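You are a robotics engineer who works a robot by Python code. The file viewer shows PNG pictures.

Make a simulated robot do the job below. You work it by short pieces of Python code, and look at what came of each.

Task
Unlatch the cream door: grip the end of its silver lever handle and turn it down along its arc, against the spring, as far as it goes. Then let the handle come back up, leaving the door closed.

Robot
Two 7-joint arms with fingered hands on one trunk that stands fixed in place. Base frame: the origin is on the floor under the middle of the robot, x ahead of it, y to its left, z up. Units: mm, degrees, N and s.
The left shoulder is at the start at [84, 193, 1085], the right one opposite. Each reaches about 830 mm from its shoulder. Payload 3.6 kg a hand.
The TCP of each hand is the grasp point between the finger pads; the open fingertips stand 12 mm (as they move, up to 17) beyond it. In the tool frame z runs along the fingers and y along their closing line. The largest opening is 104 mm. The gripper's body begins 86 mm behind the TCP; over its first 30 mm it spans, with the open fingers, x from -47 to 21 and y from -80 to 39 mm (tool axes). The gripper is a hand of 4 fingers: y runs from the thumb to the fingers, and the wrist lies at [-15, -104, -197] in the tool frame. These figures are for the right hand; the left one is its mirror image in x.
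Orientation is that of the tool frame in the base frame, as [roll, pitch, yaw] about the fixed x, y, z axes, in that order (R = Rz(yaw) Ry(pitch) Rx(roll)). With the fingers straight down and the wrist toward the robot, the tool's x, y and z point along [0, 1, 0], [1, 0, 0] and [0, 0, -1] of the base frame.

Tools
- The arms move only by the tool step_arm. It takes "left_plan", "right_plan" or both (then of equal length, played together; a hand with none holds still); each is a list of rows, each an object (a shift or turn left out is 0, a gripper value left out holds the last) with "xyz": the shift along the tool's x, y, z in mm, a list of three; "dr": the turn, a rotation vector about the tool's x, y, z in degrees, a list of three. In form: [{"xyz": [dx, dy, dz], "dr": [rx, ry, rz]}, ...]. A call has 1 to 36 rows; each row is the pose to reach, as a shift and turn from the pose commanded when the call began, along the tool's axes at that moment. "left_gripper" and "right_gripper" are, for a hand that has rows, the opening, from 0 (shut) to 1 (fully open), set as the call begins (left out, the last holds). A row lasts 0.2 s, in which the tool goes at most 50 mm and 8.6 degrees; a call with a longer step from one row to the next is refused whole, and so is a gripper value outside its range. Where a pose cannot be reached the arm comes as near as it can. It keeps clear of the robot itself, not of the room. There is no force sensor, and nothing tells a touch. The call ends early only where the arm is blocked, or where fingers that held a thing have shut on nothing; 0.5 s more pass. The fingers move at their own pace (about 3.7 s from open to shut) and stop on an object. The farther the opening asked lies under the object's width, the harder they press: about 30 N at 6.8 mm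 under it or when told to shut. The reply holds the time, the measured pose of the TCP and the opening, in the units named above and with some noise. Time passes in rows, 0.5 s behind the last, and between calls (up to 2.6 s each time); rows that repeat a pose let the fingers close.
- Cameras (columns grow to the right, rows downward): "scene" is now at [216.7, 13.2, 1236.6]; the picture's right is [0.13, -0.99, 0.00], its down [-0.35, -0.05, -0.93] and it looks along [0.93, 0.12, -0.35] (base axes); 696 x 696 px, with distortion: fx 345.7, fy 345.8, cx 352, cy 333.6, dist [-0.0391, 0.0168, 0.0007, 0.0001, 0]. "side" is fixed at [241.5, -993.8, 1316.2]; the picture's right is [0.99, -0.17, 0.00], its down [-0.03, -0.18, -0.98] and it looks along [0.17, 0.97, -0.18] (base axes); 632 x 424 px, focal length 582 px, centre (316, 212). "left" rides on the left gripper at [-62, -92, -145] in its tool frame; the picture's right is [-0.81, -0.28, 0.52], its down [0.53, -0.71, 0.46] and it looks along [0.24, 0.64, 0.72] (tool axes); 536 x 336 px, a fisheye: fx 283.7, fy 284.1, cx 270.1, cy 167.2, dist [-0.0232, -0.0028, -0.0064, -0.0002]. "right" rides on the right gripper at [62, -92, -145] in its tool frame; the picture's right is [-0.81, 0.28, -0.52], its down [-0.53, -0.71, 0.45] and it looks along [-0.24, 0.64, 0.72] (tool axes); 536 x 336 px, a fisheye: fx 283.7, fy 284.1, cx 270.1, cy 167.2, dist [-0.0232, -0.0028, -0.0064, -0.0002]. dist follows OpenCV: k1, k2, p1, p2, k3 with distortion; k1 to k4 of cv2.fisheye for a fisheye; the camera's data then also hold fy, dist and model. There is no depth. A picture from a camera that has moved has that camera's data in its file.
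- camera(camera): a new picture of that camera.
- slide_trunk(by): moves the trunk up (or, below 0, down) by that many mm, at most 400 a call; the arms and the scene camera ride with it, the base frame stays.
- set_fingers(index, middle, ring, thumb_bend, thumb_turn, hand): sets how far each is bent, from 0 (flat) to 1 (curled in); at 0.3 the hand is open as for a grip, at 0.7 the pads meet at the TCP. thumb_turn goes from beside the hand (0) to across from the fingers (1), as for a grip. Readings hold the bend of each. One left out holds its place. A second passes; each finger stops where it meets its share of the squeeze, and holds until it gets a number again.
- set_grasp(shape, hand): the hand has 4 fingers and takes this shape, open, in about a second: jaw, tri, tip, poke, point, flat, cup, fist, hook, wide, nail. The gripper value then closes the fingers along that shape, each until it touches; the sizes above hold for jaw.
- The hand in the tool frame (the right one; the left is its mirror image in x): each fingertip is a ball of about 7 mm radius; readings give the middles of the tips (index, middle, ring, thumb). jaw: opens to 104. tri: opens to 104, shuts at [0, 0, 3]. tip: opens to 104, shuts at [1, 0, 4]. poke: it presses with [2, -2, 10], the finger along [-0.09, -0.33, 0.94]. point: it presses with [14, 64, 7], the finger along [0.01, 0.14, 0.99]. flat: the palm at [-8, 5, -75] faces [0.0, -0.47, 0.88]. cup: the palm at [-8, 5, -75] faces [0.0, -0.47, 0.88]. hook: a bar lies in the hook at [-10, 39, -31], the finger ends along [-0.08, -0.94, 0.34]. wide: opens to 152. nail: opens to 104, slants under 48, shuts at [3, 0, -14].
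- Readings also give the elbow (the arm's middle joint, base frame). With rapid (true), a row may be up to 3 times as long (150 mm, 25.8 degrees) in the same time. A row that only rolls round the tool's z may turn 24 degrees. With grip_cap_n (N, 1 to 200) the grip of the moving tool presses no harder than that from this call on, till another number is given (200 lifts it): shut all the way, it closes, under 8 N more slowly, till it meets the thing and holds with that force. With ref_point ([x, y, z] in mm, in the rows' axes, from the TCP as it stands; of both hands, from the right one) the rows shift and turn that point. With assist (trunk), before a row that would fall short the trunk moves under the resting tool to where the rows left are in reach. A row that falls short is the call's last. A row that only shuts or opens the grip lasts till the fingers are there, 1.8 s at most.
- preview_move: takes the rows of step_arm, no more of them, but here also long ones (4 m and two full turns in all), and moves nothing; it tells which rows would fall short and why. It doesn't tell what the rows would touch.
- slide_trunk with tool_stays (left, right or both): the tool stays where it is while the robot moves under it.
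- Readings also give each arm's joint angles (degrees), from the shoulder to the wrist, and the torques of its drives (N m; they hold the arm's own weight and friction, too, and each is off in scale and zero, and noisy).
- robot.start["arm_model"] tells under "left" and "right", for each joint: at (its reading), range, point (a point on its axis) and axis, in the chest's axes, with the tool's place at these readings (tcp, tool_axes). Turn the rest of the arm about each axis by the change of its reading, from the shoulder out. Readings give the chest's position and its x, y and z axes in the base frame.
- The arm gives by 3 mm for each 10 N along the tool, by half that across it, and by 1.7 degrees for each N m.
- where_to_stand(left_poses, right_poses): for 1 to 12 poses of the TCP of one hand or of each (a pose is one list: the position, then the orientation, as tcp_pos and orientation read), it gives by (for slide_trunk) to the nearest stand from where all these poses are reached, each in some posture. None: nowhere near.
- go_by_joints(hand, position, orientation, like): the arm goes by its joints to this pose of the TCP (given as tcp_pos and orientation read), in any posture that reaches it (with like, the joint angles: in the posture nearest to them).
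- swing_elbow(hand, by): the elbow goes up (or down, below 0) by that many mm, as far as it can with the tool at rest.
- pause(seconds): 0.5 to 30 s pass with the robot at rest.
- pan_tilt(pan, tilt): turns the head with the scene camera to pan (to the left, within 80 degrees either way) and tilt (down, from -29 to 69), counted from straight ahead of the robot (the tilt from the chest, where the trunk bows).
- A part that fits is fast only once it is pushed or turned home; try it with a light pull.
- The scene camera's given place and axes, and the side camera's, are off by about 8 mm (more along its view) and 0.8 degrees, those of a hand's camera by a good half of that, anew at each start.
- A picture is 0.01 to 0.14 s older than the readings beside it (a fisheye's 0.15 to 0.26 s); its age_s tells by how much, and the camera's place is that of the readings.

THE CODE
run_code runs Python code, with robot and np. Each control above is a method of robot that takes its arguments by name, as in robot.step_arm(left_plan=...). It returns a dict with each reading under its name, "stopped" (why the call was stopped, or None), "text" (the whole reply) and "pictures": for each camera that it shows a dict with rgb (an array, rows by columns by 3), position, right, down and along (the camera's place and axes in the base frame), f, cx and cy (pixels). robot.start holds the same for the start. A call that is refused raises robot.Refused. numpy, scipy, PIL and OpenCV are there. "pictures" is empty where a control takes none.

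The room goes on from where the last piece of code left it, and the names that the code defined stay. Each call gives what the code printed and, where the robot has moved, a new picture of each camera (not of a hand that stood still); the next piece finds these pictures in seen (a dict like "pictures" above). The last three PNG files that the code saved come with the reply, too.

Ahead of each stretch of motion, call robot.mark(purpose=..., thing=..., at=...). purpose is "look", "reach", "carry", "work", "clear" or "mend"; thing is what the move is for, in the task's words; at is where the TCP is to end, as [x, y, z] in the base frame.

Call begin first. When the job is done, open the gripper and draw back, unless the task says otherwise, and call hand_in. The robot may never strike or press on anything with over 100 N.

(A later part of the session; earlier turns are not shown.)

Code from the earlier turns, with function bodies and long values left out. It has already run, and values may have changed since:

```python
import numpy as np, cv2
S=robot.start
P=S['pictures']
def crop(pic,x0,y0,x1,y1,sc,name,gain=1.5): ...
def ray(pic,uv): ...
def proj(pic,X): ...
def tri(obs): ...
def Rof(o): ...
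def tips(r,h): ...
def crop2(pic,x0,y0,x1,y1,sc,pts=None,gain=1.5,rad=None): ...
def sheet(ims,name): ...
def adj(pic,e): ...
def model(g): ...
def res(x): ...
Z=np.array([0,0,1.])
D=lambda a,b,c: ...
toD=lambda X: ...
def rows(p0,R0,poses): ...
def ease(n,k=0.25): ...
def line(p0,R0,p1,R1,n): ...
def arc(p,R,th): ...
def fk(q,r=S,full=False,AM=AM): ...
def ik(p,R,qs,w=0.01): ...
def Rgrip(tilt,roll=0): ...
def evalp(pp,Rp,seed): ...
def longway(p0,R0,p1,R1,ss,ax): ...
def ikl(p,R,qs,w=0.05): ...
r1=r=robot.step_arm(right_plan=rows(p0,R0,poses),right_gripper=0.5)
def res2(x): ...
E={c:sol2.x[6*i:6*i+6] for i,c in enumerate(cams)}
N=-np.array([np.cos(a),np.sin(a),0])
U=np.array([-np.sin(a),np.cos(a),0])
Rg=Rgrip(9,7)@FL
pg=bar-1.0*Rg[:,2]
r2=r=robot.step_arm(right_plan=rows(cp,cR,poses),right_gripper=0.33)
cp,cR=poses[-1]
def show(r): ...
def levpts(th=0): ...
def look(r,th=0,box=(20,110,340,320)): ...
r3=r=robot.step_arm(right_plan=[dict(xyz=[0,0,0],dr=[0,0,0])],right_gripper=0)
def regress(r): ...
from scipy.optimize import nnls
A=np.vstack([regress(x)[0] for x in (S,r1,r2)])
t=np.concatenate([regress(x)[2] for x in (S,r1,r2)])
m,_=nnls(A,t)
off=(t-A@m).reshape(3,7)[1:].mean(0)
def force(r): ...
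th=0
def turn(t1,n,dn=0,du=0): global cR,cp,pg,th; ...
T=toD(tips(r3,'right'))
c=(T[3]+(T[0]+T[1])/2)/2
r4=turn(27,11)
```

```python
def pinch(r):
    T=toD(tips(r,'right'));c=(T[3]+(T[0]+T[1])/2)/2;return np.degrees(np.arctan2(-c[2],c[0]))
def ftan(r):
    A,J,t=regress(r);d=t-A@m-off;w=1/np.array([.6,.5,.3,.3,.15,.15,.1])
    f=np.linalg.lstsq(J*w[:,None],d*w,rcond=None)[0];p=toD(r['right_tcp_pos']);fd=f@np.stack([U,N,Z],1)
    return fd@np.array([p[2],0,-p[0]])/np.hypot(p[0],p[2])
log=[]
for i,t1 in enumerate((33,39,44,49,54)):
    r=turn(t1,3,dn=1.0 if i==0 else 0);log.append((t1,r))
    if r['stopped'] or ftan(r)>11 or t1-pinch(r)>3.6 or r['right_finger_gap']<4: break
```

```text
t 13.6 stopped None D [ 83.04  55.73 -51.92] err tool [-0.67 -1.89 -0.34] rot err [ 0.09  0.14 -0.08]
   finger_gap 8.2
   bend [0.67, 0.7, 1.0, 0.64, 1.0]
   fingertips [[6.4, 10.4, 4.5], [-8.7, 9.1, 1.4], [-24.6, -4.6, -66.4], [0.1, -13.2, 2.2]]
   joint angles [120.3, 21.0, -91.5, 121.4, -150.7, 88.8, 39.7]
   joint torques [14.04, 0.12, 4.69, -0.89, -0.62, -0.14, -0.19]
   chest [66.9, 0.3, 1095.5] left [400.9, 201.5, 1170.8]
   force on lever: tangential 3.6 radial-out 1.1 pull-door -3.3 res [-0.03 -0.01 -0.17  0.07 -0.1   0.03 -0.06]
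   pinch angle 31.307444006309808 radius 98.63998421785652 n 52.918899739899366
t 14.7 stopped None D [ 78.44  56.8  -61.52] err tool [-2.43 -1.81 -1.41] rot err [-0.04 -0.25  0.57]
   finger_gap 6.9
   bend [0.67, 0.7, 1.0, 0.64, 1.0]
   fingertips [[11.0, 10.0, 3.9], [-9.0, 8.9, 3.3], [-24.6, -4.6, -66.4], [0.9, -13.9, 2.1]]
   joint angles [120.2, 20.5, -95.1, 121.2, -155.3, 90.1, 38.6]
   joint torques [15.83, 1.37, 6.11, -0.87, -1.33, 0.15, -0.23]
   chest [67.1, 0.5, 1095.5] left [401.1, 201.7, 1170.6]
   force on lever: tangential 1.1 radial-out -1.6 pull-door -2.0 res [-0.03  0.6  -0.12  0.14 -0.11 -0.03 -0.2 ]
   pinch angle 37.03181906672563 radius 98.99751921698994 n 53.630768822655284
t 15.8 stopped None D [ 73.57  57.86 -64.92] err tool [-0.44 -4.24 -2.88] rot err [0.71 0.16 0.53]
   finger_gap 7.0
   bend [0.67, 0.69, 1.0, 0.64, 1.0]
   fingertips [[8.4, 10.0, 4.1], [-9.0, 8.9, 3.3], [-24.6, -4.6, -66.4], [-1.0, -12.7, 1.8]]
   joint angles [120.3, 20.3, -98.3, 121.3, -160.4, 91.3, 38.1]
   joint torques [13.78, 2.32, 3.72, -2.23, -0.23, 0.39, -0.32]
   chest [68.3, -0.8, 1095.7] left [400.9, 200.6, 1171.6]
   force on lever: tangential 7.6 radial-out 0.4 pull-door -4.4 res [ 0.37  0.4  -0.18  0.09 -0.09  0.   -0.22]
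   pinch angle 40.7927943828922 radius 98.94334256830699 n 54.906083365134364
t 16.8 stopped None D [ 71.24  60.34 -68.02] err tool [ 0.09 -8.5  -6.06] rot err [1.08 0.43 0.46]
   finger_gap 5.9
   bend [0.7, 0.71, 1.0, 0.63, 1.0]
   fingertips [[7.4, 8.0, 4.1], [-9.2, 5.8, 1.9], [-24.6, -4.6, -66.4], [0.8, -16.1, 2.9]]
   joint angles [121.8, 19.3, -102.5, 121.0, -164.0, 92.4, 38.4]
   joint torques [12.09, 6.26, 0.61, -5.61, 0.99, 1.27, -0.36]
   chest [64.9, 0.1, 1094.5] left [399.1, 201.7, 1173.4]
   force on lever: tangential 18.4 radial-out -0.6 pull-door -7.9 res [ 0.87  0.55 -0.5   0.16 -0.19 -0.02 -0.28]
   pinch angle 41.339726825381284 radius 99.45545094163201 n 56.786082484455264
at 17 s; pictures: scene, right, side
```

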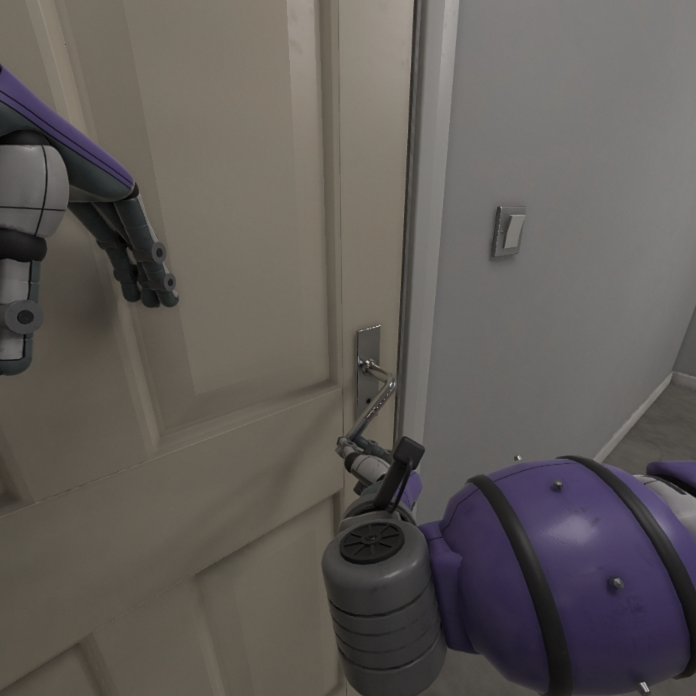

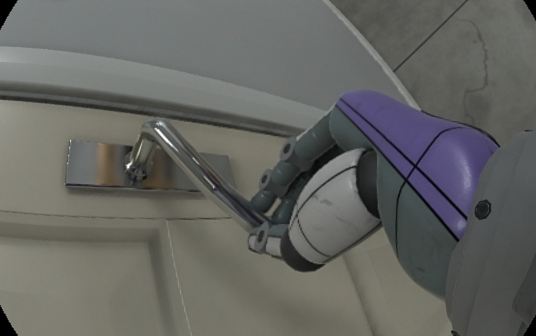

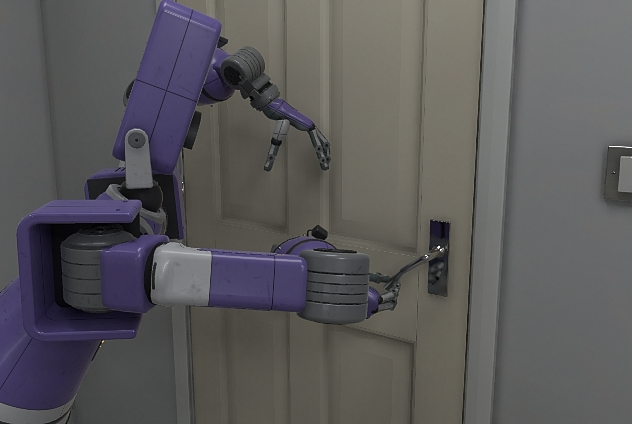

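```python
V6=dict(seen);print(th,pinch(r));look(r,pinch(r)-0.5,(20,70,340,290))
```

```text
49 41.339726825381284
at 17 s; pictures: a.png, b.png
```

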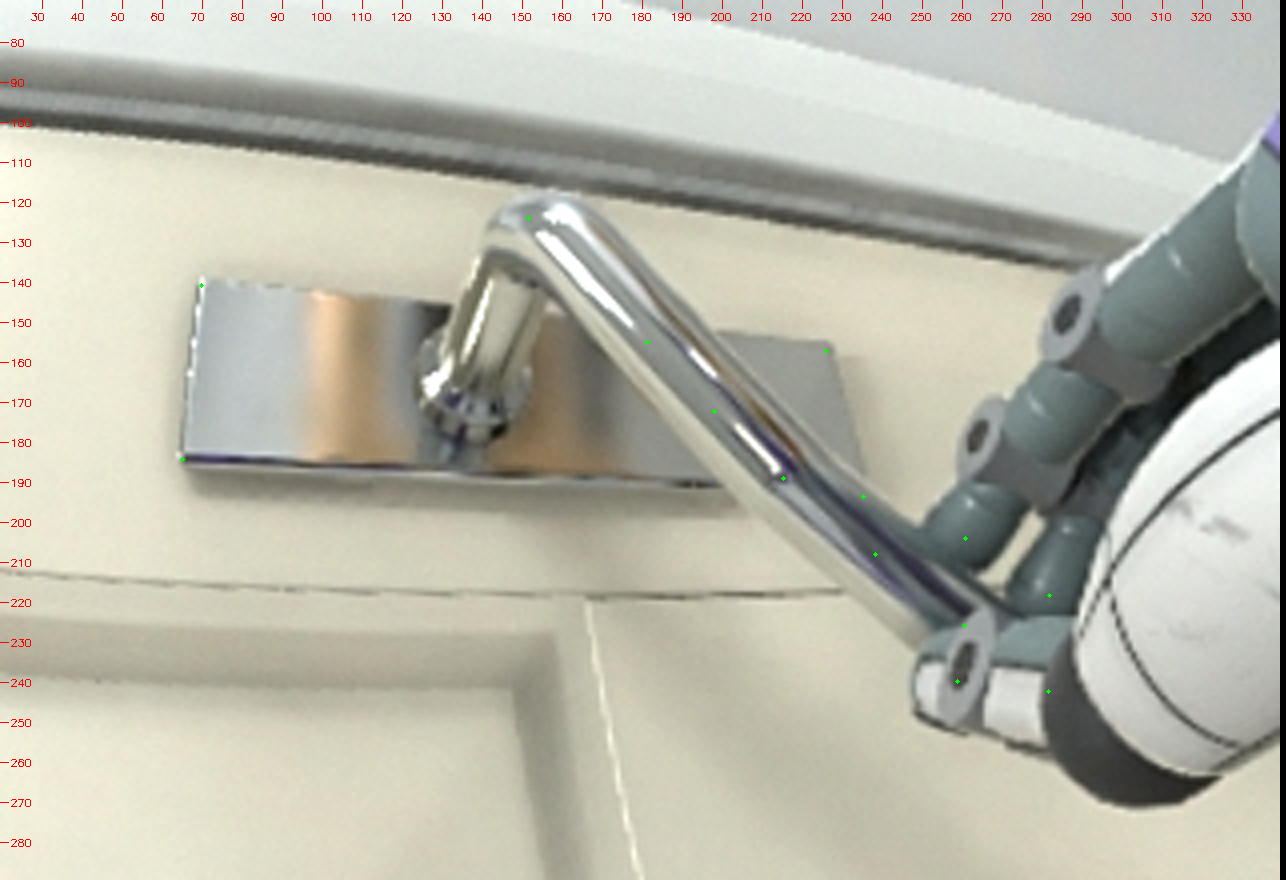

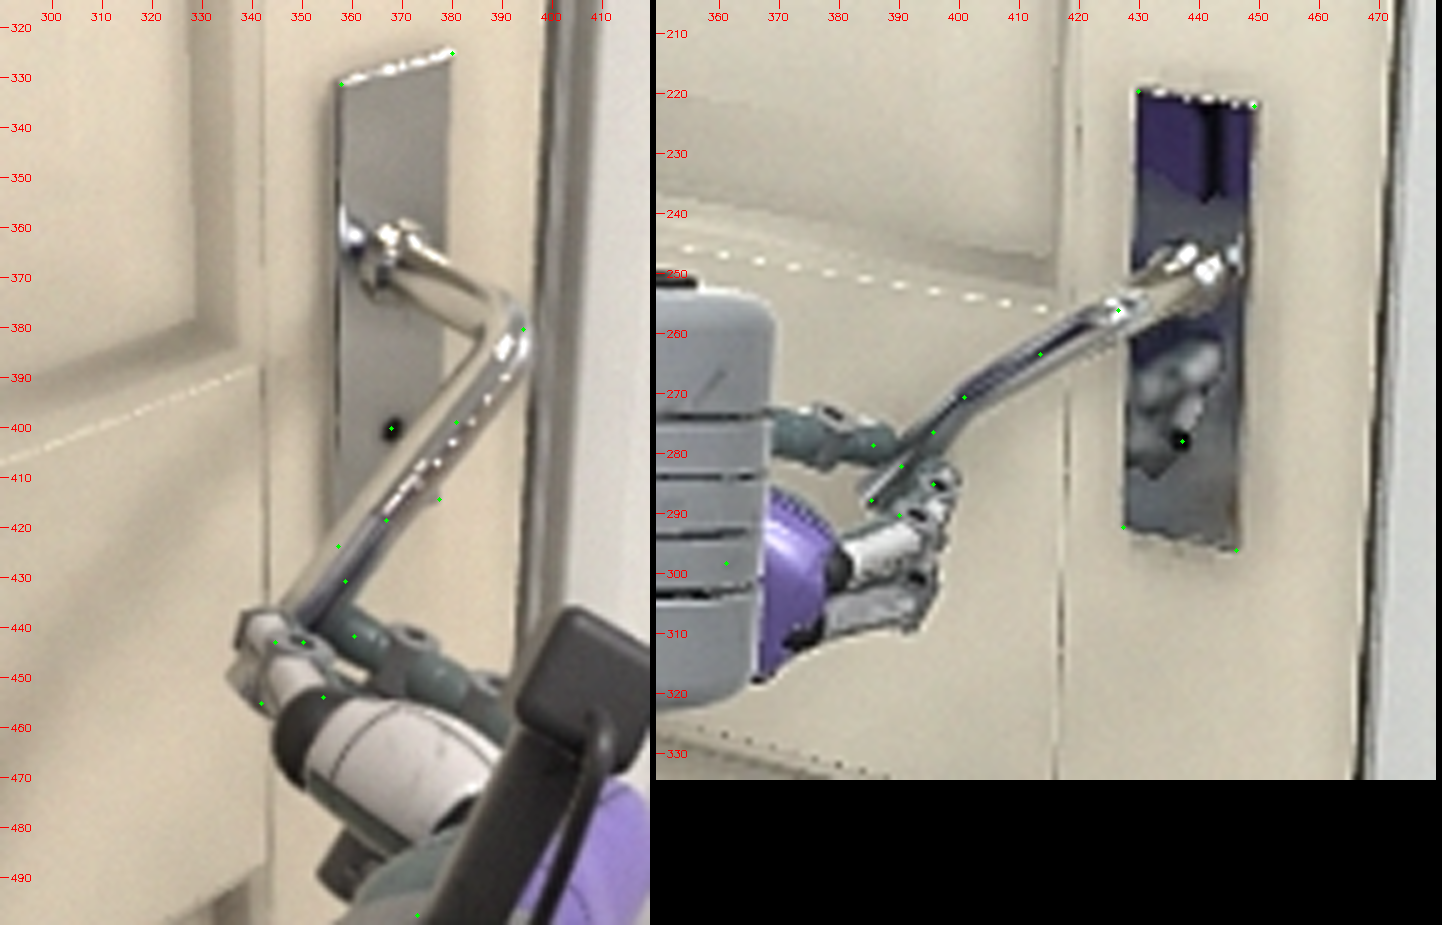

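```python
print([(t,list(x['pictures'])) for t,x in log])
ims=[crop2(adj(x['pictures']['side'],E['side']),372,240,432,305,8,levpts(40.5),2) for t,x in log[1:] if 'side' in x['pictures']]
if ims: sheet(ims,'a.png')
ims=[crop2(adj(x['pictures']['right'],E['right']),130,105,290,260,3,levpts(40.5),1.8) for t,x in log[1:] if 'right' in x['pictures']]
if ims: sheet(ims,'b.png')
```

```text
[(33, []), (39, []), (44, []), (49, [])]
at 17 s; pictures: none, as the robot has not moved
```

```python
robot.mark(purpose='work',thing='silver lever handle, let back up',at=pg.round().tolist())
r7=r=turn(0.5,15,dn=-1.0)
```

```text
t 20.2 stopped None D [99.02 59.39 -4.22] err tool [-2.42  3.64 -4.18] rot err [-0.5   0.02 -0.3 ]
   finger_gap 7.7
   bend [0.71, 0.7, 1.0, 0.64, 1.0]
   fingertips [[3.1, 7.3, 2.7], [-9.2, 7.5, 2.2], [-24.6, -4.6, -66.4], [-1.9, -14.0, 1.7]]
   joint angles [121.0, 26.4, -75.0, 118.0, -121.0, 77.1, 43.5]
   joint torques [17.35, -0.31, 7.99, -2.42, -1.95, -1.59, -0.13]
   chest [67.5, -1.1, 1096.1] left [401.7, 199.7, 1171.5]
   force on lever: tangential -2.7 radial-out -1.1 pull-door -9.6 res [ 0.11  0.39  0.05 -0.12  0.12 -0.1   0.04]
   pinch angle 0.9399119565588478 radius 101.88716692459536 n 56.79865022371119
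at 20 s; pictures: scene, right, side
```

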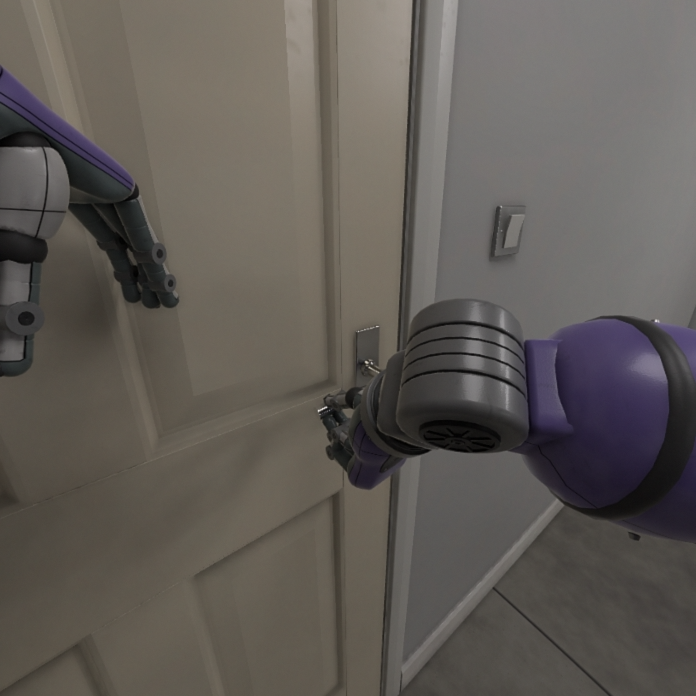

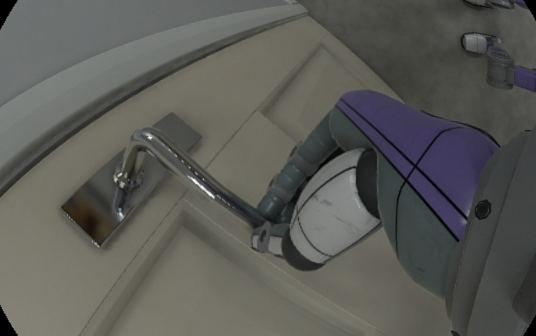

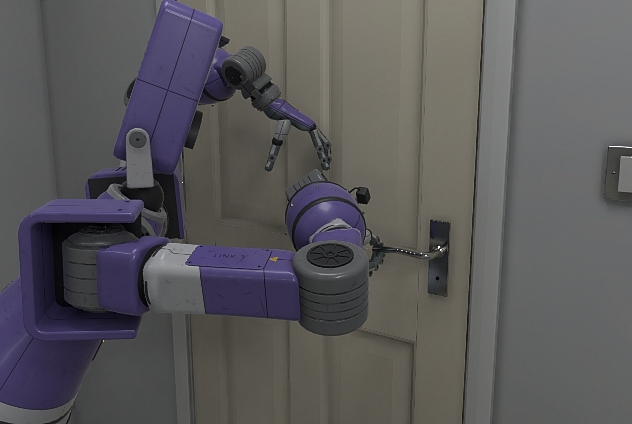

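```python
V7=dict(seen);look(r7,0,(20,90,340,300))
```

```text
at 20 s; pictures: a.png, b.png
```

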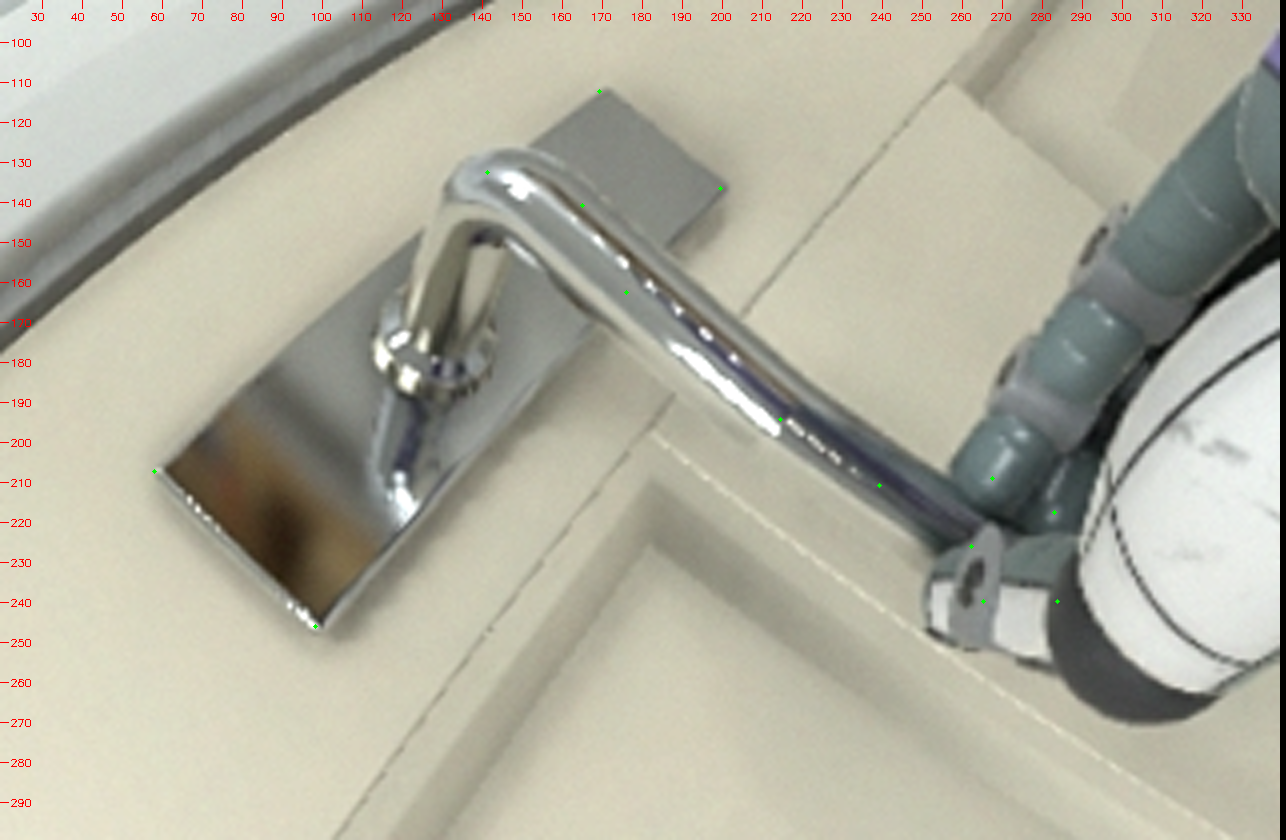

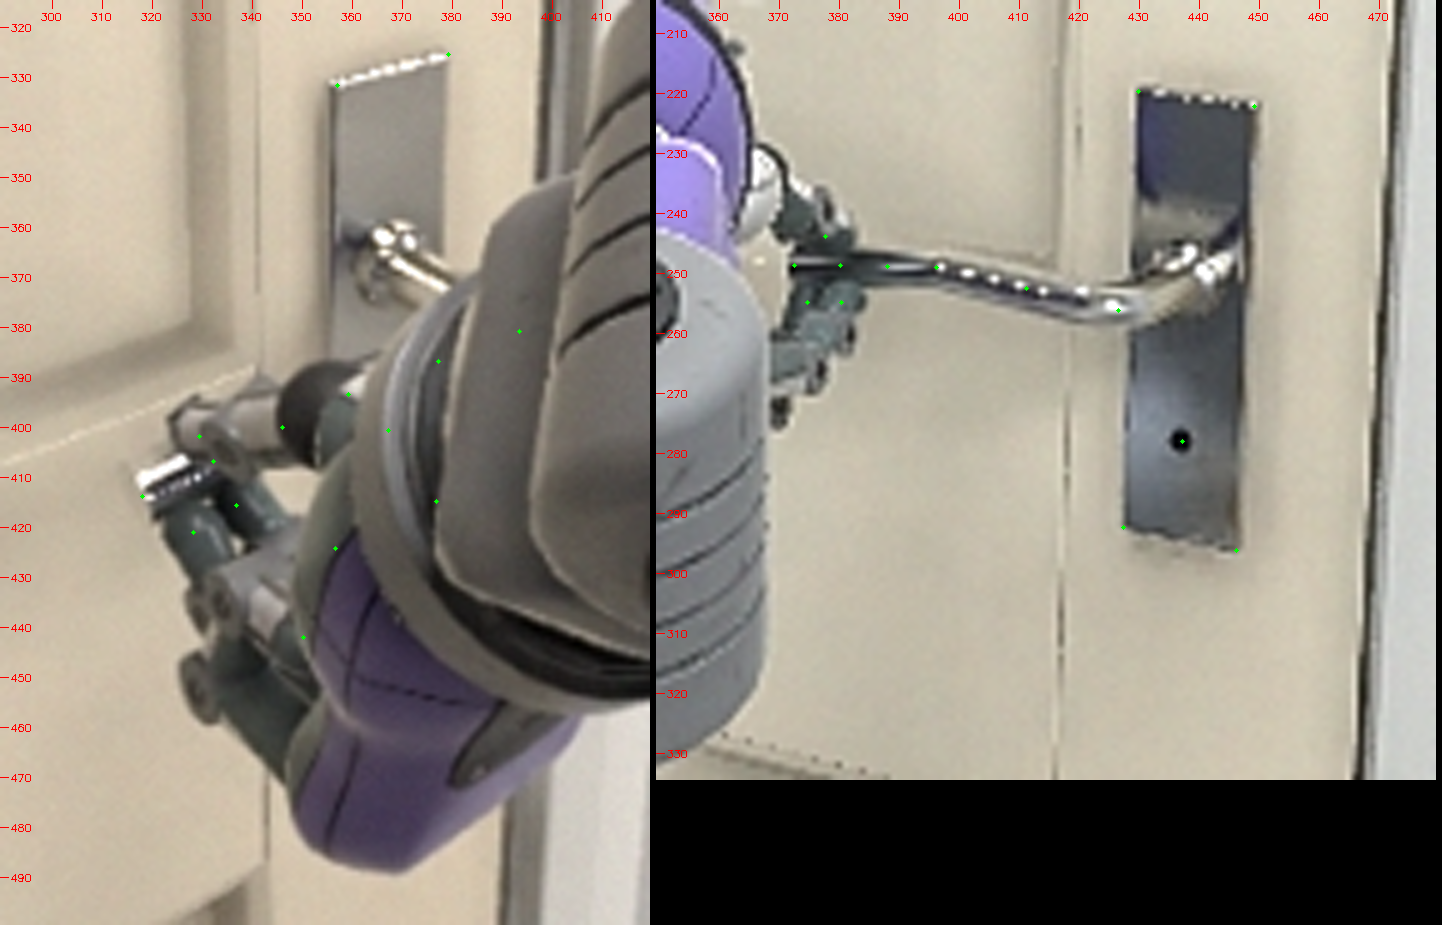

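```python
pe=cp-105*cR[:,2]-20*U
poses=[(cp-d*cR[:,2],cR) for d in (0.7,1.5,2.5,4)]
poses+=line(poses[-1][0],cR,pe,cR,9)
pv=robot.preview_move(right_plan=rows(cp,cR,poses))['text'].split('\n')[0];print(pv);assert pv.startswith('every')
robot.mark(purpose='clear',thing='silver lever handle',at=pe.round().tolist())
r8=r=robot.step_arm(right_plan=rows(cp,cR,poses),right_gripper=1.0)
cp,cR=poses[-1];show(r)
```

```text
every row is in reach
t 25.1 stopped None D [ 79.63 158.41  14.38] err tool [-0.59  0.84  0.12] rot err [-0.17 -0.22 -0.04]
   finger_gap 96.9
   bend [0.3, 0.3, 0.95, 0.33, 0.97]
   fingertips [[9.0, 58.9, 3.3], [-9.6, 59.3, 3.9], [-26.2, -6.5, -57.1], [0.8, -59.4, 2.1]]
   joint angles [121.8, 43.4, -69.0, 135.9, -112.7, 79.0, 44.6]
   joint torques [14.05, 0.56, 5.22, -1.5, -0.64, -0.29, -0.12]
   chest [67.0, -1.0, 1095.5] left [401.1, 200.7, 1171.6]
at 25 s; pictures: scene, right, side
```

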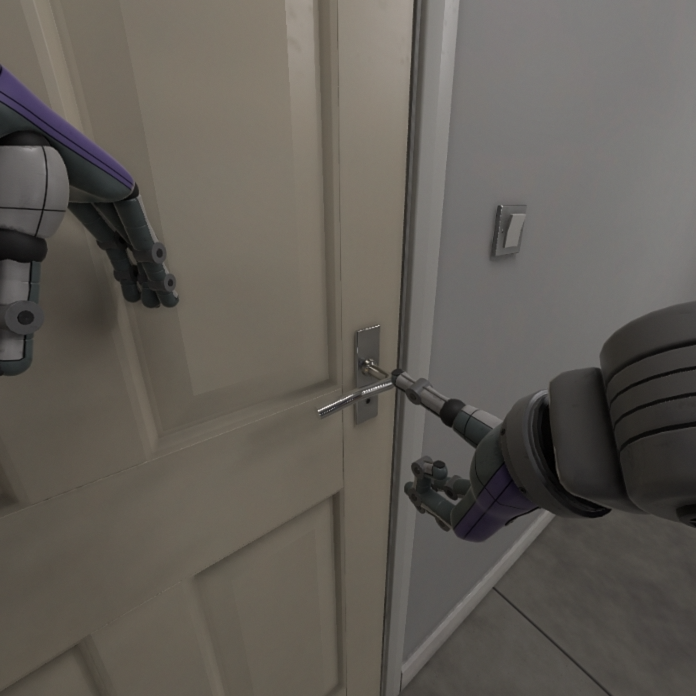

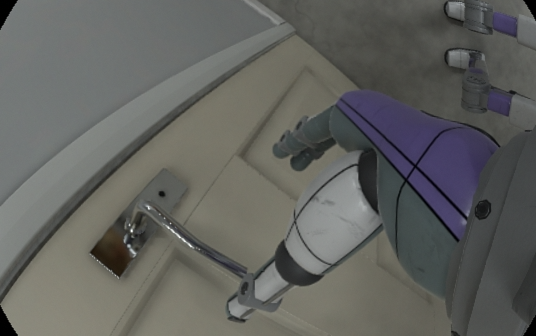

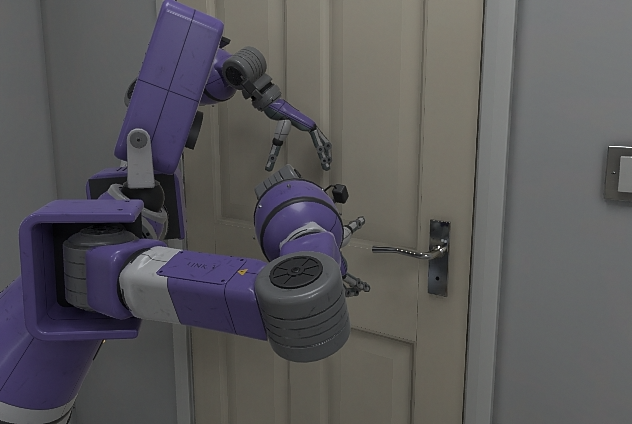

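```python
sheet([crop2(adj(x['side'],E['side']),362,205,490,305,5,levpts(0),2) for x in (P,seen)],'a.png')
def shift(box):
    x0,y0,x1,y1=box;a,b=[cv2.cvtColor(x['side']['rgb'][y0:y1,x0:x1],cv2.COLOR_RGB2GRAY).astype(np.float32) for x in (P,seen)]
    W=np.eye(2,3,dtype=np.float32);return cv2.findTransformECC(a,b,W,cv2.MOTION_TRANSLATION)[1][:,2]
print('keyhole',shift((425,270,452,302)),'lever tip',shift((367,241,400,258)),'switch',shift((598,140,632,205)))
```

```text
keyhole [0.01 0.02] lever tip [-0.04  0.01] switch [0.01 0.01]
at 25 s; pictures: a.png
```

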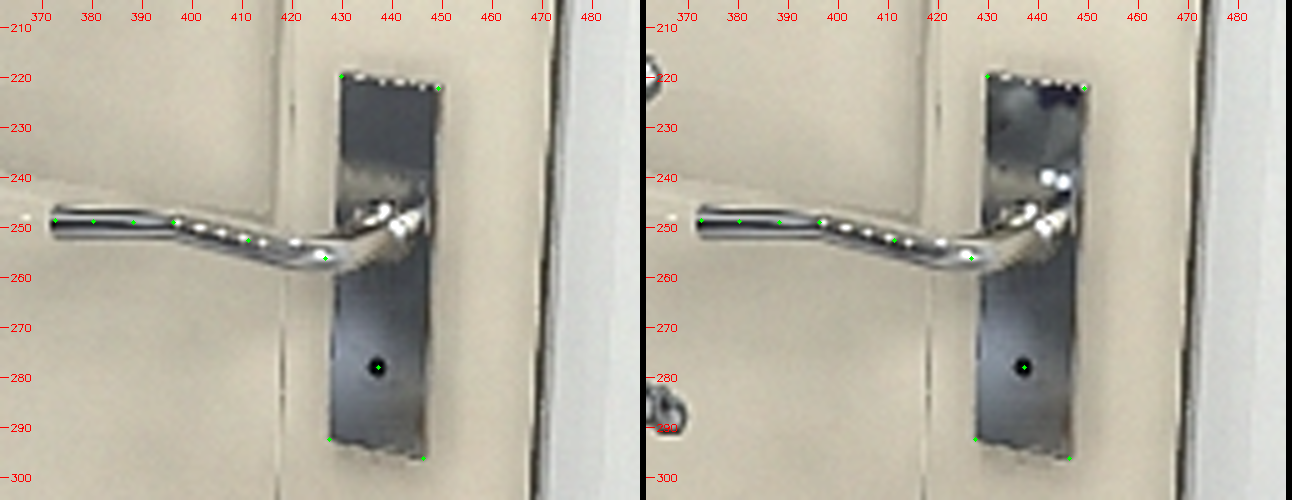

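Request:
hand_in()

```text
Handed in.
```

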